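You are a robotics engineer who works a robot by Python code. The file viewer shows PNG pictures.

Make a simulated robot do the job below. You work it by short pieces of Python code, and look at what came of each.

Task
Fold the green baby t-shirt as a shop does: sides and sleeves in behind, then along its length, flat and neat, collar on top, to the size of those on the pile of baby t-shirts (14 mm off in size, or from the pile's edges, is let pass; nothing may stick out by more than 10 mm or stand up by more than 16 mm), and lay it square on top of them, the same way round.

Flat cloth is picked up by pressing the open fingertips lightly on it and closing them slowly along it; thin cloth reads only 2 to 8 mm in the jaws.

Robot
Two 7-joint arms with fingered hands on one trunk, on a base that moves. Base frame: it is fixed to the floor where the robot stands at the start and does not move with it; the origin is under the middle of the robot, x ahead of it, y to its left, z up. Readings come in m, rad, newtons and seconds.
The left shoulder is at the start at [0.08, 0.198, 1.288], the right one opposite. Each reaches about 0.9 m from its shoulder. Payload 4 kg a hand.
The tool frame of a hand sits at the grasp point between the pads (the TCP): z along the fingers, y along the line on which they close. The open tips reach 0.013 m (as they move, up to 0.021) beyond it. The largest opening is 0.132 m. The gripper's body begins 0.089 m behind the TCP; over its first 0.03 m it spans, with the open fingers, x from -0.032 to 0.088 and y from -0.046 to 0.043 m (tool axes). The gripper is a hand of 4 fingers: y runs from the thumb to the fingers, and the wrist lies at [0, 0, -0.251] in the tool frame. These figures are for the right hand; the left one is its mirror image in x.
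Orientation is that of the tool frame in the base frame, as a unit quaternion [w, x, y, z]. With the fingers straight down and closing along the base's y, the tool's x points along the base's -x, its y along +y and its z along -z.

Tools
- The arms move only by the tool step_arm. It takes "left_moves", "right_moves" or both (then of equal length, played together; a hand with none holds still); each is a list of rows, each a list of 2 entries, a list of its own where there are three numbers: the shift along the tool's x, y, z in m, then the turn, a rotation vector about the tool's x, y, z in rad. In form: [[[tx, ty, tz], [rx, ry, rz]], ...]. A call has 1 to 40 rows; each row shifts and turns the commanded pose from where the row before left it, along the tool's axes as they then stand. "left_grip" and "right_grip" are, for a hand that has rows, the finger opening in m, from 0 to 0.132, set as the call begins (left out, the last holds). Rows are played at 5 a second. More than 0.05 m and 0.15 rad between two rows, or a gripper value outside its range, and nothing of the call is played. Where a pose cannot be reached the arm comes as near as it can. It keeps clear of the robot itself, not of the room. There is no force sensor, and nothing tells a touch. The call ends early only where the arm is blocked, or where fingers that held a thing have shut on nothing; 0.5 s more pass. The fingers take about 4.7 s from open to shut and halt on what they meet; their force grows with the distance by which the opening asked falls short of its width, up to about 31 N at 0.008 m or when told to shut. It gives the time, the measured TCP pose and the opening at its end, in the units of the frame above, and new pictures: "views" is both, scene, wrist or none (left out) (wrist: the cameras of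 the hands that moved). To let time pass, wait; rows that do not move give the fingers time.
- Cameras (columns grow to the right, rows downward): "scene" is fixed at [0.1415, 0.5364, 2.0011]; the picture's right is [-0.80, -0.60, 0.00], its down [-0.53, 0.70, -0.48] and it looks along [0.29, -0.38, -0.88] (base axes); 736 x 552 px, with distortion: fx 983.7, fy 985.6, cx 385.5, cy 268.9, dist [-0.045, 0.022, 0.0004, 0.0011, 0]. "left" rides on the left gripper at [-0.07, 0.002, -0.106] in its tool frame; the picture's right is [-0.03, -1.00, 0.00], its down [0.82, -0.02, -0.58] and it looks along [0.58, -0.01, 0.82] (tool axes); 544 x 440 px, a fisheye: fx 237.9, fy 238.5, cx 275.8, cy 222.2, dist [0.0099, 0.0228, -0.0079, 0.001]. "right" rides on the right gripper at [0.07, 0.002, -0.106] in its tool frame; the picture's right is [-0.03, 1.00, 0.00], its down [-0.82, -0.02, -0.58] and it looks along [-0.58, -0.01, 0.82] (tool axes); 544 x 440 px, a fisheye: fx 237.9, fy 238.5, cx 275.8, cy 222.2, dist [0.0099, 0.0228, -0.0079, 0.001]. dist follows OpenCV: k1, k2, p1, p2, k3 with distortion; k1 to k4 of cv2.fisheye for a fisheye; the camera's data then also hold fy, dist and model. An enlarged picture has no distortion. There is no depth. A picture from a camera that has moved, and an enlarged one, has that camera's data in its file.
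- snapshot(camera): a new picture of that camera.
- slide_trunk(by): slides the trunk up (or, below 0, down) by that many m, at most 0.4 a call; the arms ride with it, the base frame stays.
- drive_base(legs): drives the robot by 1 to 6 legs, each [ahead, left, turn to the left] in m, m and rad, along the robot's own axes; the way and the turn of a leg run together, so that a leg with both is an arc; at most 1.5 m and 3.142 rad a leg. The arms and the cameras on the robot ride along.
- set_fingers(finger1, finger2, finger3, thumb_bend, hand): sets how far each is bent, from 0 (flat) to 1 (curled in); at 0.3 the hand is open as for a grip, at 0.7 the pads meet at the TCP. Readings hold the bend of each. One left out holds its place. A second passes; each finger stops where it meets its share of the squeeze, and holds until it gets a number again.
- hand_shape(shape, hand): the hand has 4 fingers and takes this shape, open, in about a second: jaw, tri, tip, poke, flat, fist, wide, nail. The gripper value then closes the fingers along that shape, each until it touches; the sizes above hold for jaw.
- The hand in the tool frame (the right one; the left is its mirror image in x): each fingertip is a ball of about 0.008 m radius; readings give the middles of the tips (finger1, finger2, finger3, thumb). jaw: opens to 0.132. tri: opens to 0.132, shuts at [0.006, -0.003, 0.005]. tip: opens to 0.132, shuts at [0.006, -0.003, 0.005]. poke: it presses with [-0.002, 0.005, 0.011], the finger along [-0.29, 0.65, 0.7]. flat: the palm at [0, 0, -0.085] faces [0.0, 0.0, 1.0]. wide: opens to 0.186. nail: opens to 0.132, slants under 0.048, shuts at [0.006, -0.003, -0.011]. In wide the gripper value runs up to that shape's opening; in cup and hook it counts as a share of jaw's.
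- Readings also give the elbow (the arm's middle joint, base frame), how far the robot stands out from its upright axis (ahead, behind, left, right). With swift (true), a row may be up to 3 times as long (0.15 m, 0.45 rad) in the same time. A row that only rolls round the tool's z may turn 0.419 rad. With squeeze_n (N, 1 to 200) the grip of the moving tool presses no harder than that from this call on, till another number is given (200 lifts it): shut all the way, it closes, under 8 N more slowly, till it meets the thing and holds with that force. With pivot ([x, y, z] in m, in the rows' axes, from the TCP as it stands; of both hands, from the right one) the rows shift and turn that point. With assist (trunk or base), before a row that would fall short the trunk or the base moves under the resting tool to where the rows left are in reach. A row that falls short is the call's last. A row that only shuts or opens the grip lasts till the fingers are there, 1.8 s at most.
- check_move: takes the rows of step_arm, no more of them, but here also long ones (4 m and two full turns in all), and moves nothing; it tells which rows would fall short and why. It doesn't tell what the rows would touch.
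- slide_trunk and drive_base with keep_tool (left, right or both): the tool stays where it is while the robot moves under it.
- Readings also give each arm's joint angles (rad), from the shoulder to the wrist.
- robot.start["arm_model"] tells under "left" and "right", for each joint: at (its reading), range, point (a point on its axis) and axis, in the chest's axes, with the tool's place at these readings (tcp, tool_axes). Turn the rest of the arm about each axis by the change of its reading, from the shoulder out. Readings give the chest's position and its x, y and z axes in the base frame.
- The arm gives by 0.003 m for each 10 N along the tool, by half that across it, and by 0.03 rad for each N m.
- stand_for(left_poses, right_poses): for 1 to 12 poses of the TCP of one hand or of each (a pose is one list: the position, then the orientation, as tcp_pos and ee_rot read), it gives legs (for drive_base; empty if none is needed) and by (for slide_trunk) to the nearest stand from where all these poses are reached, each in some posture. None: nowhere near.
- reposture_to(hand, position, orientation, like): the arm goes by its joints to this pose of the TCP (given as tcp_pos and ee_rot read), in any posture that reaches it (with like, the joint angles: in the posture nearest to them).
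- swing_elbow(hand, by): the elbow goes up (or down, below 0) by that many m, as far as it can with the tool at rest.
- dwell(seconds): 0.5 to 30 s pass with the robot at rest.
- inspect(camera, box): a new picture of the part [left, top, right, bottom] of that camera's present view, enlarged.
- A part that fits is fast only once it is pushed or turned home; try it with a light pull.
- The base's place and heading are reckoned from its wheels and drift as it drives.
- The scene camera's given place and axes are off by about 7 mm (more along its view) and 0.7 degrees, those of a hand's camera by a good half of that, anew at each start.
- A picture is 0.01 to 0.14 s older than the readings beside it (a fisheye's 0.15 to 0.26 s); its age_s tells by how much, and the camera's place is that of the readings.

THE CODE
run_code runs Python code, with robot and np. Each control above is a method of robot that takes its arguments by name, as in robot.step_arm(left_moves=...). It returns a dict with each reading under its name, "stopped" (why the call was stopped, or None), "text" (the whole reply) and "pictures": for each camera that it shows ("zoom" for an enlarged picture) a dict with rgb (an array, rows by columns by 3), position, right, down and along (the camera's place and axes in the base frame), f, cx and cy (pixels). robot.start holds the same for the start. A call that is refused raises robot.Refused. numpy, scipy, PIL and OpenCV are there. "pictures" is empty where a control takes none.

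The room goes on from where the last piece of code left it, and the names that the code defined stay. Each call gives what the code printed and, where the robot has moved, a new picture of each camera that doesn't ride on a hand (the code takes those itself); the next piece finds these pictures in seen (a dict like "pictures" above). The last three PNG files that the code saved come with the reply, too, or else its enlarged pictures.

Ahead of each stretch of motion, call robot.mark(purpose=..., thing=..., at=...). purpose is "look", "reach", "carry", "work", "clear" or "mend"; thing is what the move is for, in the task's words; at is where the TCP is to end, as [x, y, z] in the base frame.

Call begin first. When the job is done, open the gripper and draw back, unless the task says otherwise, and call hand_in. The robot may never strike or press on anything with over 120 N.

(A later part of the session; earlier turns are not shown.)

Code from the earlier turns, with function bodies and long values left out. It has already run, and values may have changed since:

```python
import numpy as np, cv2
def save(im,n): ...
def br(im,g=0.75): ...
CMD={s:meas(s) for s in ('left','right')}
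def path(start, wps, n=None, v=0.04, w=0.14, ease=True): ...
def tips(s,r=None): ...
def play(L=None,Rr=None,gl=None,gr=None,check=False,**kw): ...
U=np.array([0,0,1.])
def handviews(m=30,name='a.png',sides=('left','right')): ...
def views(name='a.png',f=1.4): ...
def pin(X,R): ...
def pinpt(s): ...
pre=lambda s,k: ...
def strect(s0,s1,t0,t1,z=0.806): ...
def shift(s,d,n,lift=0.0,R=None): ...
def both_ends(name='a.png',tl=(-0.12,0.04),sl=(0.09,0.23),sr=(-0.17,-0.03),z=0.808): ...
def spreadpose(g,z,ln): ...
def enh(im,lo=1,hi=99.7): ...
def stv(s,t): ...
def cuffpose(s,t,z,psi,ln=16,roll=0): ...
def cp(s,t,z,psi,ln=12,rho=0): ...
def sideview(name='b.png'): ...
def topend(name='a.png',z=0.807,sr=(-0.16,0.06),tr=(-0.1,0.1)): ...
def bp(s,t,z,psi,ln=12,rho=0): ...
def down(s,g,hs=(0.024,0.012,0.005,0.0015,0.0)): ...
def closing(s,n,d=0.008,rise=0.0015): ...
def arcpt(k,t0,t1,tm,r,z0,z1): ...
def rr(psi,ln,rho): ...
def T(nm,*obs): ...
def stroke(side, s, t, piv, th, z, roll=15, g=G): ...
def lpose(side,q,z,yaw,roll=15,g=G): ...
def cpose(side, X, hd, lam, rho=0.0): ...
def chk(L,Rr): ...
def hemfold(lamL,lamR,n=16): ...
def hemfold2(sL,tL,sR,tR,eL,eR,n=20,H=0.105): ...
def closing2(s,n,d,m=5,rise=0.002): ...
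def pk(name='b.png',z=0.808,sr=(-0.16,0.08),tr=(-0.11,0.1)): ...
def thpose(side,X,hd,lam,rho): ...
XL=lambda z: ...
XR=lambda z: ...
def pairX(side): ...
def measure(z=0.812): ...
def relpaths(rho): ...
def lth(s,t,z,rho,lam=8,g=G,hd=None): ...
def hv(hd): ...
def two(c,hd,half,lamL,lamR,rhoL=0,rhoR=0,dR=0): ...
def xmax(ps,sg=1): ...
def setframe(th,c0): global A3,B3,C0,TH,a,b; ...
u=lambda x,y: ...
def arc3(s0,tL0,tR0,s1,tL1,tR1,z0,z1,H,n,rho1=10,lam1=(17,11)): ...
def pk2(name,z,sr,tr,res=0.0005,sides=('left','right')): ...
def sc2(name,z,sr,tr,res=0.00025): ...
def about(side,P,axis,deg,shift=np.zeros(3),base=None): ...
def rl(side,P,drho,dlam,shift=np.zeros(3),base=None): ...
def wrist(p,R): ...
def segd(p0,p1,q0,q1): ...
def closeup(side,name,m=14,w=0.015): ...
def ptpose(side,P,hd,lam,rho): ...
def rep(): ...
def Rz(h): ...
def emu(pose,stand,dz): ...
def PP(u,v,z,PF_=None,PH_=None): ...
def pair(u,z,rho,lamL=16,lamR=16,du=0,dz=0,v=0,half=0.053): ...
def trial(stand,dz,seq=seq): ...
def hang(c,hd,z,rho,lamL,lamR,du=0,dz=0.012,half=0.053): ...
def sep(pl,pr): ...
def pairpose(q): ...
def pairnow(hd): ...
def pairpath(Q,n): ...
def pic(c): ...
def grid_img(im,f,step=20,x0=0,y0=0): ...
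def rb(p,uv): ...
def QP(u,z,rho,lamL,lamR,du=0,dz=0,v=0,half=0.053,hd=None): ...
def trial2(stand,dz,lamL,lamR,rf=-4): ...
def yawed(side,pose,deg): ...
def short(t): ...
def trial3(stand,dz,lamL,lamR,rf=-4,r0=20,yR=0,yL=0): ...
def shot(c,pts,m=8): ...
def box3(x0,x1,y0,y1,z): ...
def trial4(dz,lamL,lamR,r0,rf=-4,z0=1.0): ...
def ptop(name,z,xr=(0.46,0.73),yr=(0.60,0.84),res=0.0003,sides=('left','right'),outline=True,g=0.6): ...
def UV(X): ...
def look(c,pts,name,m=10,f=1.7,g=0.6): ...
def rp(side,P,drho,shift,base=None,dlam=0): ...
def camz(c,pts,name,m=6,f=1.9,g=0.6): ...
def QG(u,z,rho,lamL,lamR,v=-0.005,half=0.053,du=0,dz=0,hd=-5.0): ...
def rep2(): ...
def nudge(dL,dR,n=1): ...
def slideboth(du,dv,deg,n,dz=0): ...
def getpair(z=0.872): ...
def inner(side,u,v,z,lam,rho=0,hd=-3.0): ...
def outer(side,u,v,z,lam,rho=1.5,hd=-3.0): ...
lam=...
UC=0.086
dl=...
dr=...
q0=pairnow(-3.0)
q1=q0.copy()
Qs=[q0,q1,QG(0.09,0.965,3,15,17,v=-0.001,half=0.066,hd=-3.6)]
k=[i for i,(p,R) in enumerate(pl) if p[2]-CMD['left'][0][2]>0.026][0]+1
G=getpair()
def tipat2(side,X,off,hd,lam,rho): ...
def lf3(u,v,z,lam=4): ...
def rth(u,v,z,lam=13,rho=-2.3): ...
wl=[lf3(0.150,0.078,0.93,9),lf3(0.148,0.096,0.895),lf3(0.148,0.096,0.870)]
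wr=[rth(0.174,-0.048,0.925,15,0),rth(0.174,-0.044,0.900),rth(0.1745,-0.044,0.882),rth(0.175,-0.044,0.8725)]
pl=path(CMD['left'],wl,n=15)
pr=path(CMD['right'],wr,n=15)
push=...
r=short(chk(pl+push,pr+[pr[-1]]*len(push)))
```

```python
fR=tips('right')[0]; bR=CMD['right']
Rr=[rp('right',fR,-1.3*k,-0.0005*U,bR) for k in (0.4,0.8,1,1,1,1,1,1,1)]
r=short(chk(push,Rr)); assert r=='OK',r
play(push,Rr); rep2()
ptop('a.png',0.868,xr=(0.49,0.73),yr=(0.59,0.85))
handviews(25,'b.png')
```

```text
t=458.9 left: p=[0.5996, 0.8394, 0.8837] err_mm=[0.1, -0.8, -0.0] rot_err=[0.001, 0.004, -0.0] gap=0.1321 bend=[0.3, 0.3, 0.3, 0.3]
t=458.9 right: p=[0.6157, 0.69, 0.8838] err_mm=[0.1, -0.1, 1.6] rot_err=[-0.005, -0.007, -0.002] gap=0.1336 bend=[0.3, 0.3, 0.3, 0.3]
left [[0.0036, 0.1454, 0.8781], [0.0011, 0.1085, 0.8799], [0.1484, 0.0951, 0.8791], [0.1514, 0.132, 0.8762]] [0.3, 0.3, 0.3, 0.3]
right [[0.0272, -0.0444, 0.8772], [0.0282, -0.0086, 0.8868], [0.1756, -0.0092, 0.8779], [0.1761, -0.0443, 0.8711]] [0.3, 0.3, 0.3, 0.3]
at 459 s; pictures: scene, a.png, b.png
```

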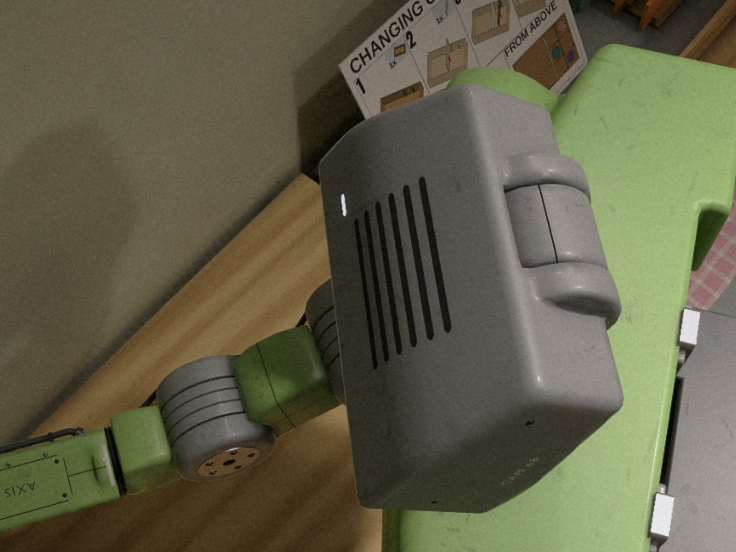

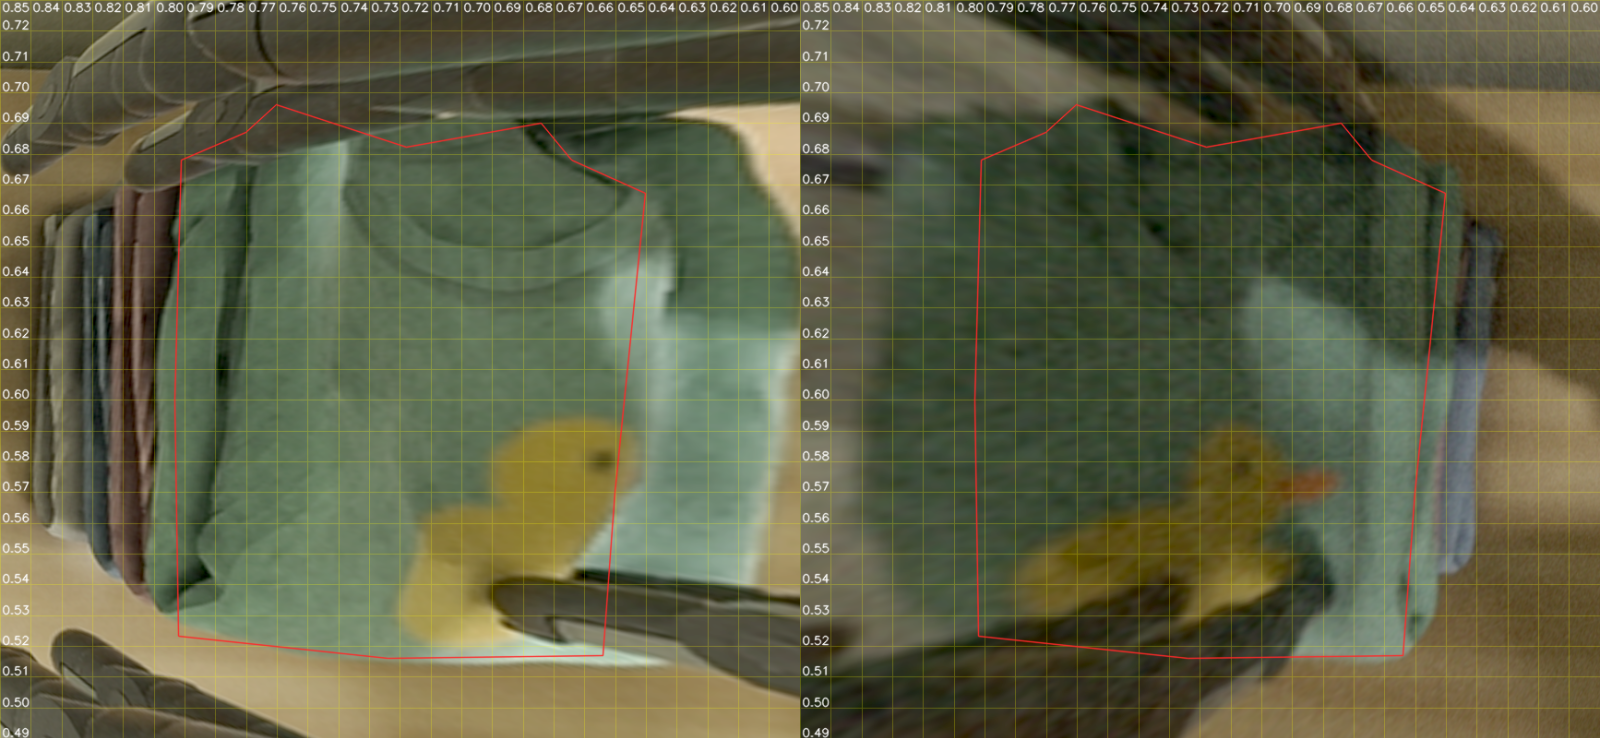

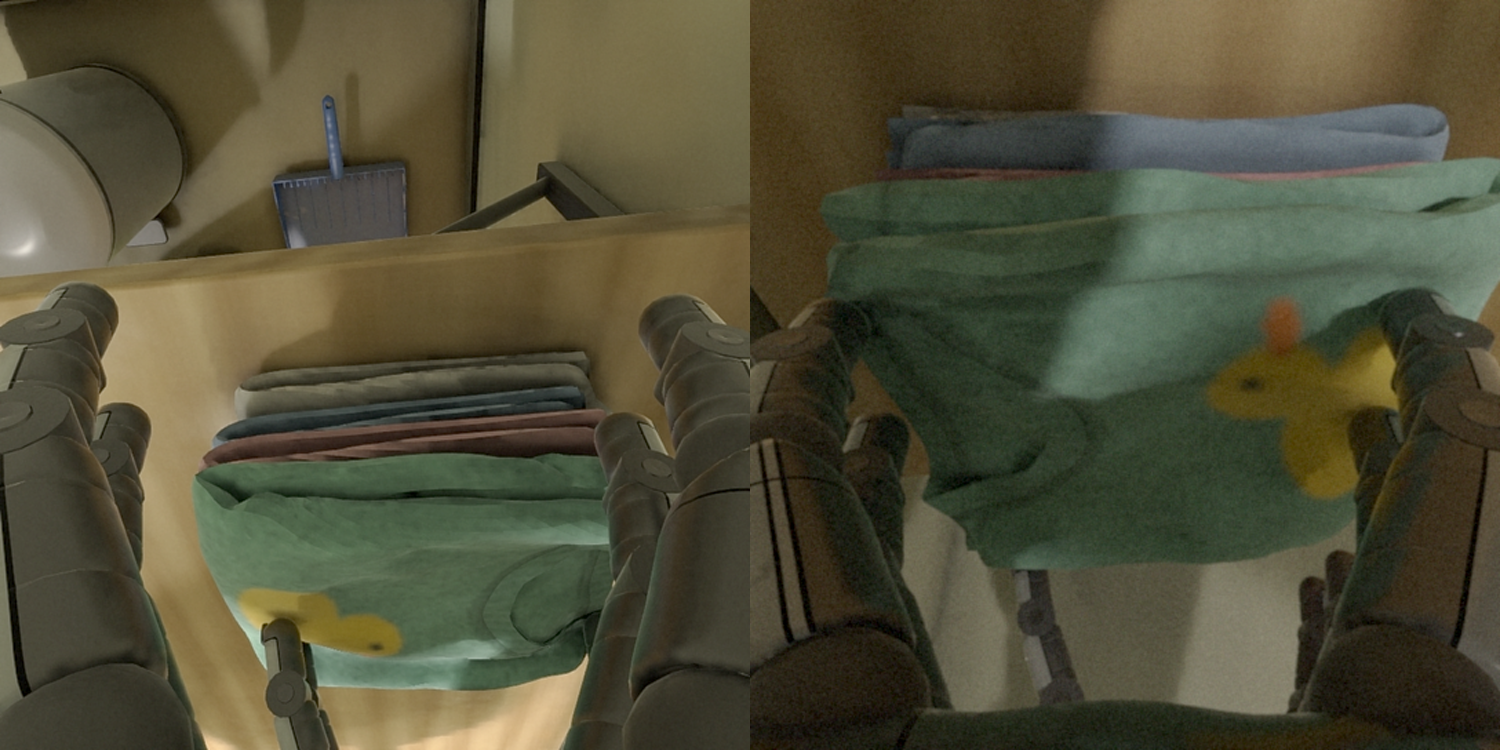

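```python
tg=pairpose(QG(0.085,0.975,4,15,17,v=-0.001,half=0.068,hd=-3.6))
pL,RL=CMD['left']; pR,RR=CMD['right']
pl=path(CMD['left'],[(pL+0.035*U,RL),tg[0]],n=11); pr=path(CMD['right'],[(pR+0.03*U,RR),tg[1]],n=11)
r=short(chk(pl,pr)); assert r=='OK',r
robot.mark(purpose='clear',thing='folded green baby t-shirt',at=tg[1][0].tolist())
play(pl,pr)
G=getpair()
ptop('a.png',0.876,xr=(0.49,0.73))
save(np.hstack([cv2.resize(br(G[c]['rgb'],0.55),None,fx=1.45,fy=1.45,interpolation=cv2.INTER_CUBIC) for c in ('left','right')]),'b.png')
print(G['left']['position'],G['right']['position'])
```

```text
t=461.7 left: p=[0.6042, 0.7689, 0.9844] err_mm=[0.8, -0.6, -0.1] rot_err=[0.003, 0.007, -0.004] gap=0.1321 bend=[0.3, 0.3, 0.3, 0.3]
t=461.7 right: p=[0.5969, 0.6654, 0.9848] err_mm=[0.1, -0.2, -0.2] rot_err=[-0.0, 0.001, -0.003] gap=0.1331 bend=[0.3, 0.3, 0.3, 0.3]
[0.604 0.864 1.069] [0.584 0.568 1.066]
at 462 s; pictures: scene, a.png, b.png
```

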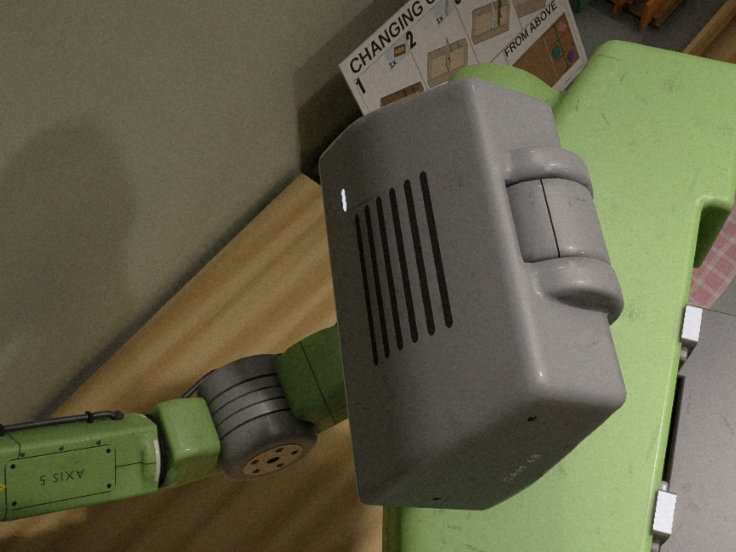

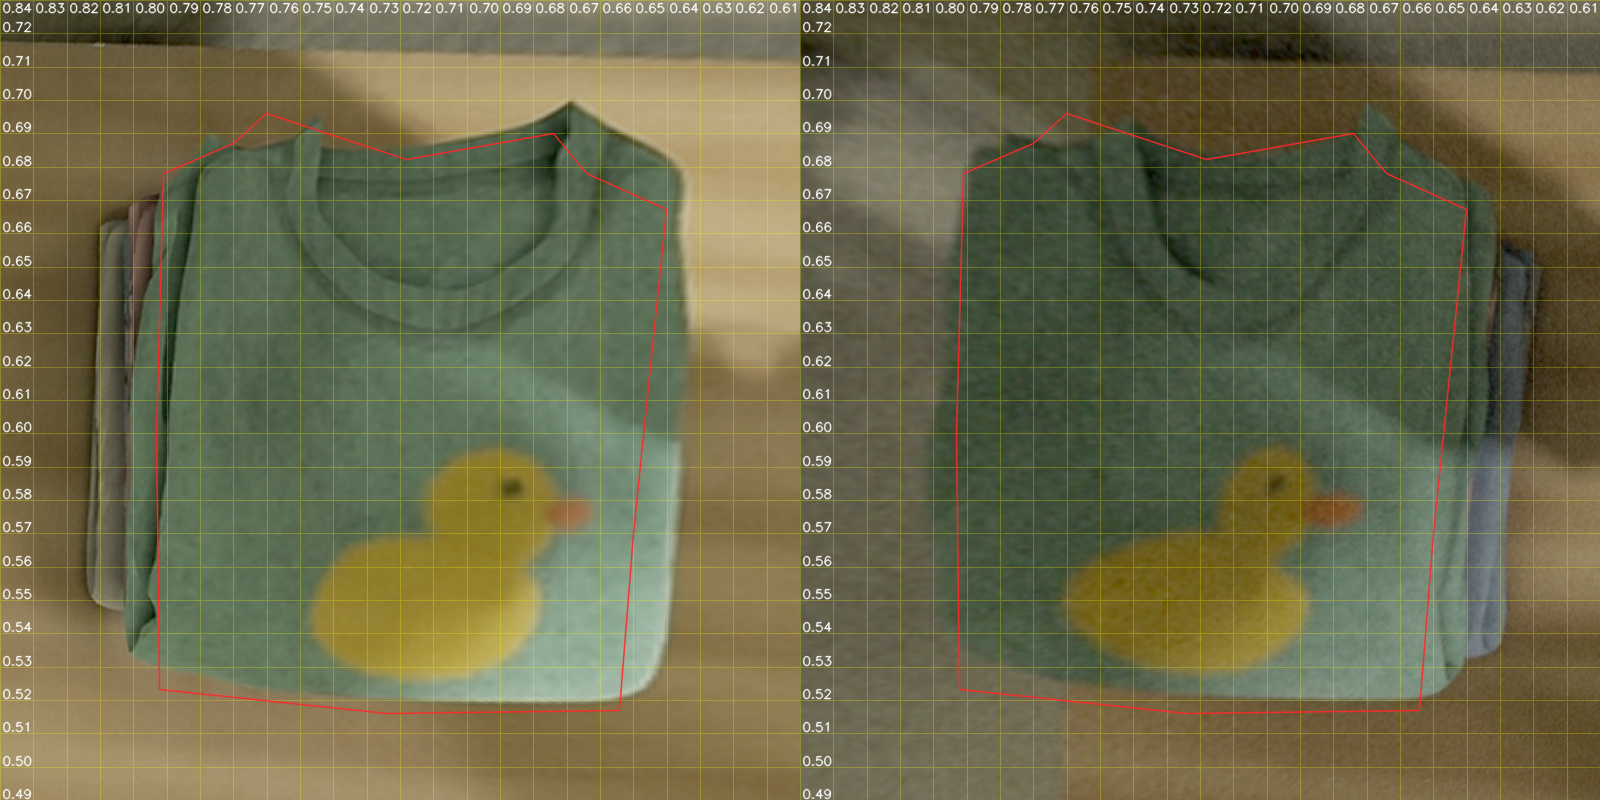

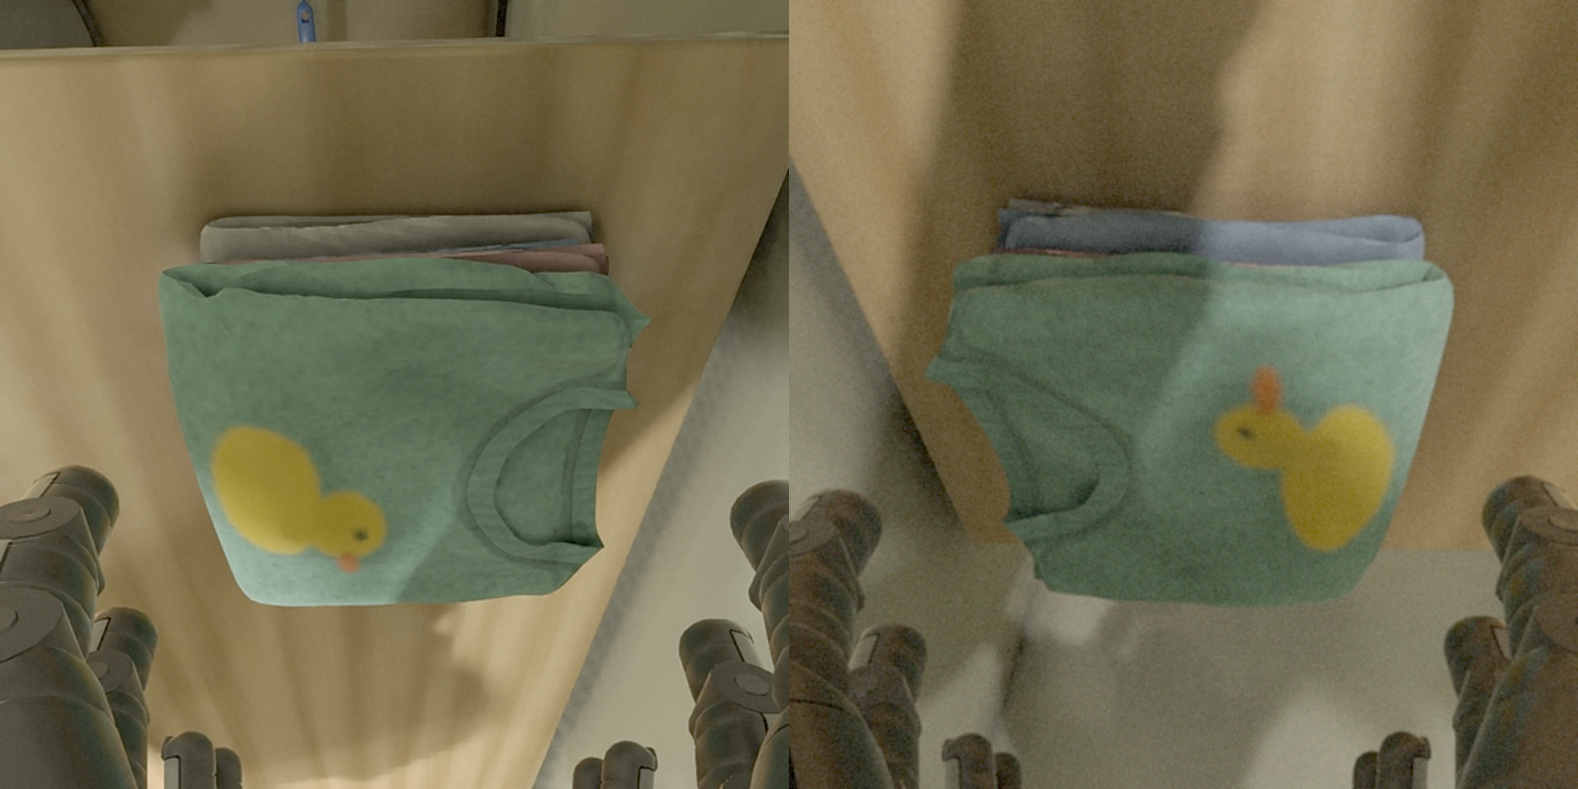

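```python
for u,z,rho in ((-0.10,0.99,18),(-0.08,0.985,20),(-0.06,0.98,20)):
    Qs=[pairnow(-3.6),QG(u,z,rho,13,17,v=-0.03,half=0.09,hd=0)]
    pl,pr=pairpath(Qs,10); r=short(chk(pl,pr)); print(u,r)
    if r=='OK': break
assert r=='OK'
robot.mark(purpose='clear',thing='folded green baby t-shirt',at=pl[-1][0].tolist())
play(pl,pr)
G=getpair()
save(np.hstack([cv2.resize(br(G[c]['rgb'],0.55),None,fx=1.45,fy=1.45,interpolation=cv2.INTER_CUBIC) for c in ('left','right')]),'b.png')
views('c.png'); rep2()
```

```text
-0.1 left row 10  joint 3, 6 at its end 0.009
-0.08 OK
t=464.2 left: p=[0.4316, 0.7719, 0.9947] err_mm=[0.4, -0.8, 1.3] rot_err=[0.004, 0.007, -0.002] gap=0.1321 bend=[0.3, 0.3, 0.3, 0.3]
t=464.2 right: p=[0.4306, 0.6242, 0.9947] err_mm=[-0.2, -0.6, 0.3] rot_err=[-0.005, 0.004, -0.001] gap=0.1331 bend=[0.3, 0.3, 0.3, 0.3]
left [[-0.1555, 0.0554, 0.9615], [-0.1549, 0.0191, 0.9689], [-0.0158, 0.0279, 1.0183], [-0.0155, 0.0641, 1.0101]] [0.3, 0.3, 0.3, 0.3]
right [[-0.1434, -0.1252, 0.9586], [-0.1493, -0.0905, 0.9701], [-0.0104, -0.0818, 1.0193], [-0.0055, -0.1163, 1.0104]] [0.3, 0.3, 0.3, 0.3]
at 464 s; pictures: scene, b.png, c.png
```

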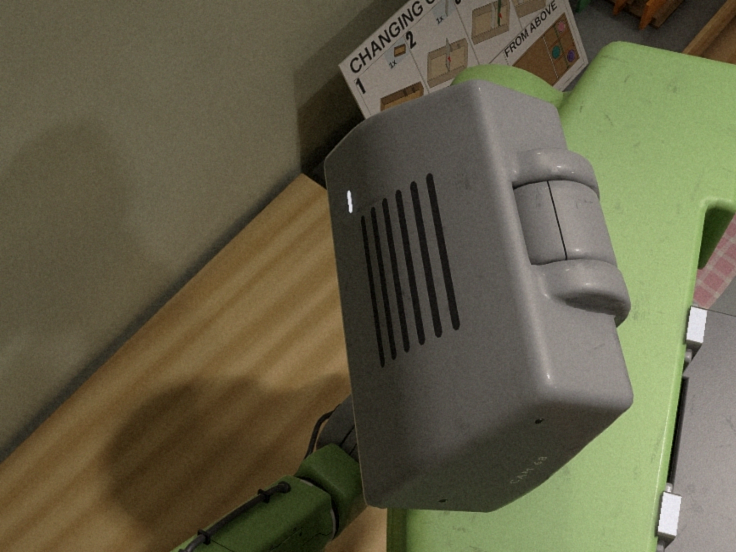

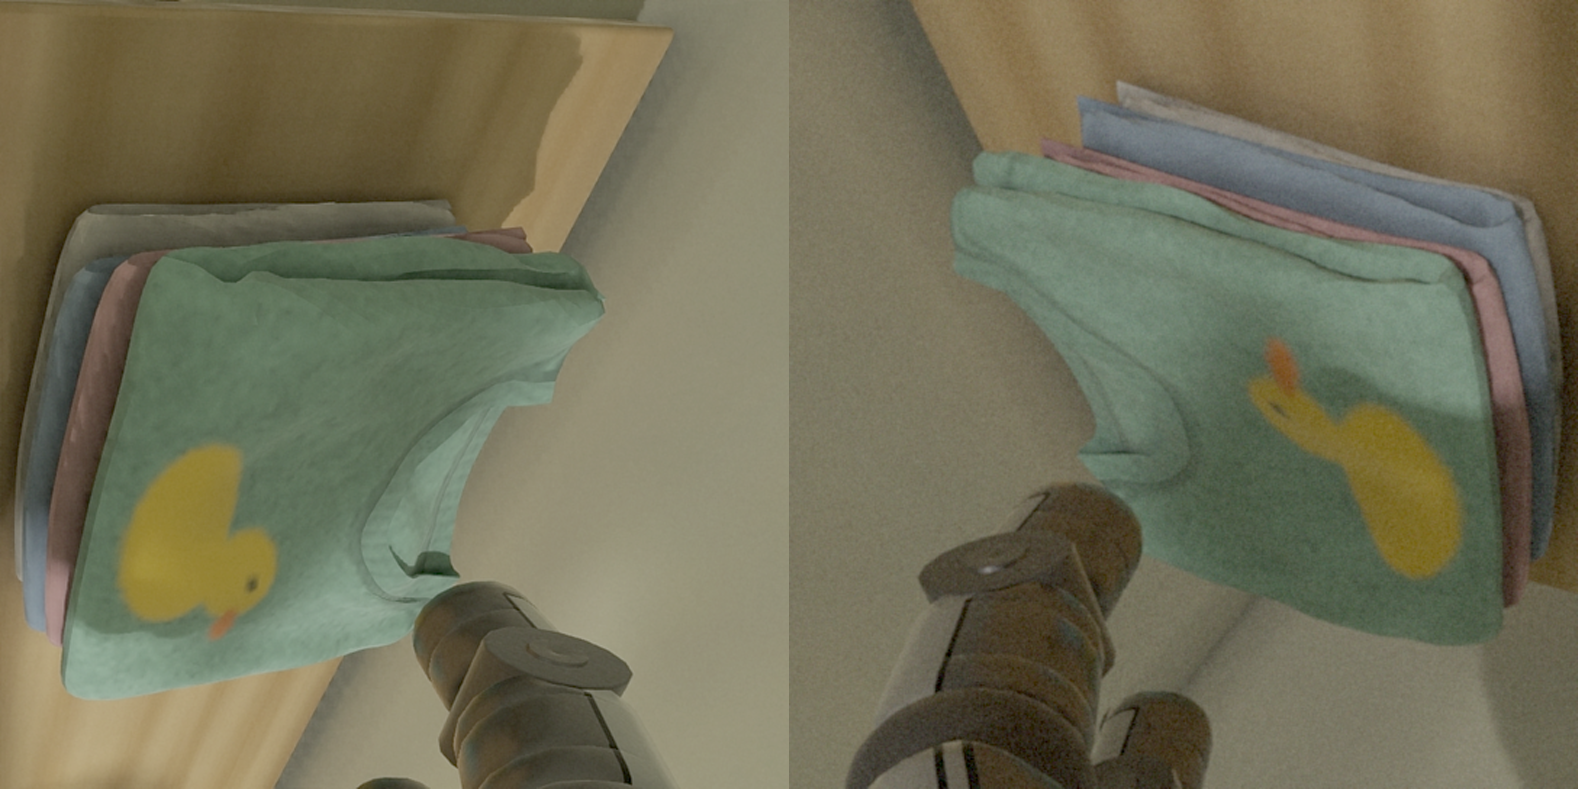

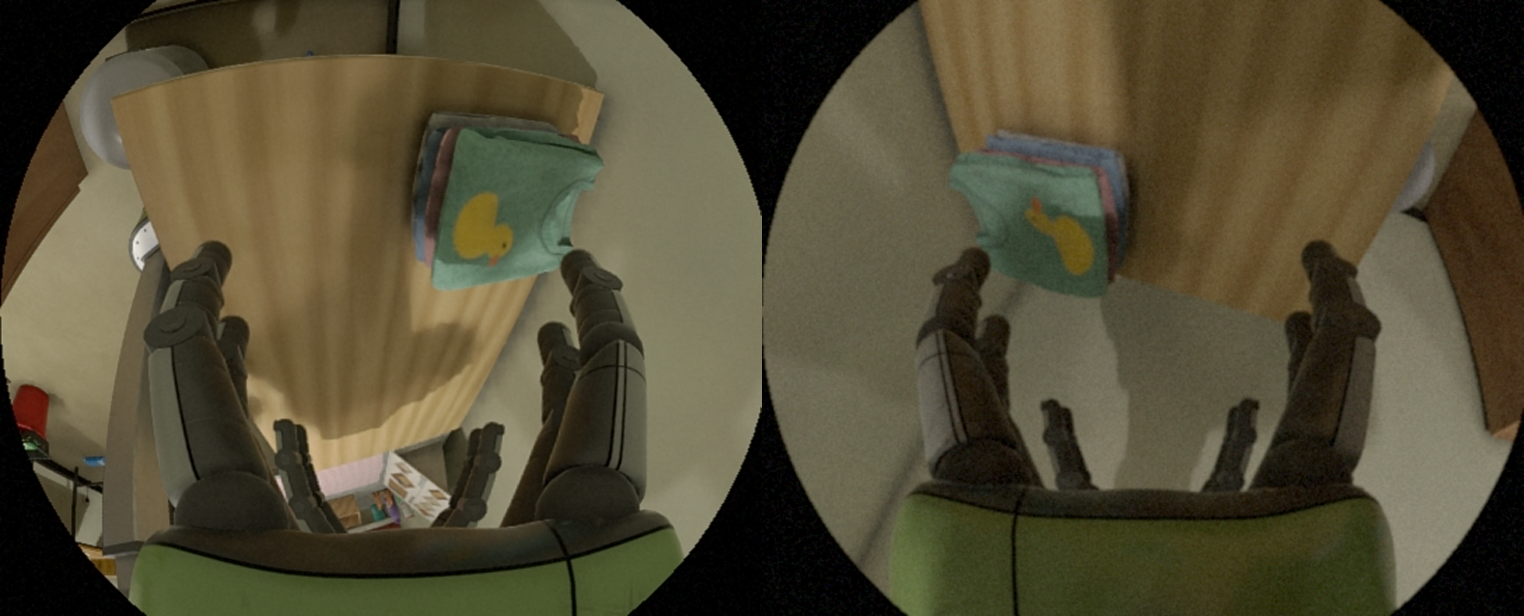

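Request:
hand_in()

```text
Handed in.
```

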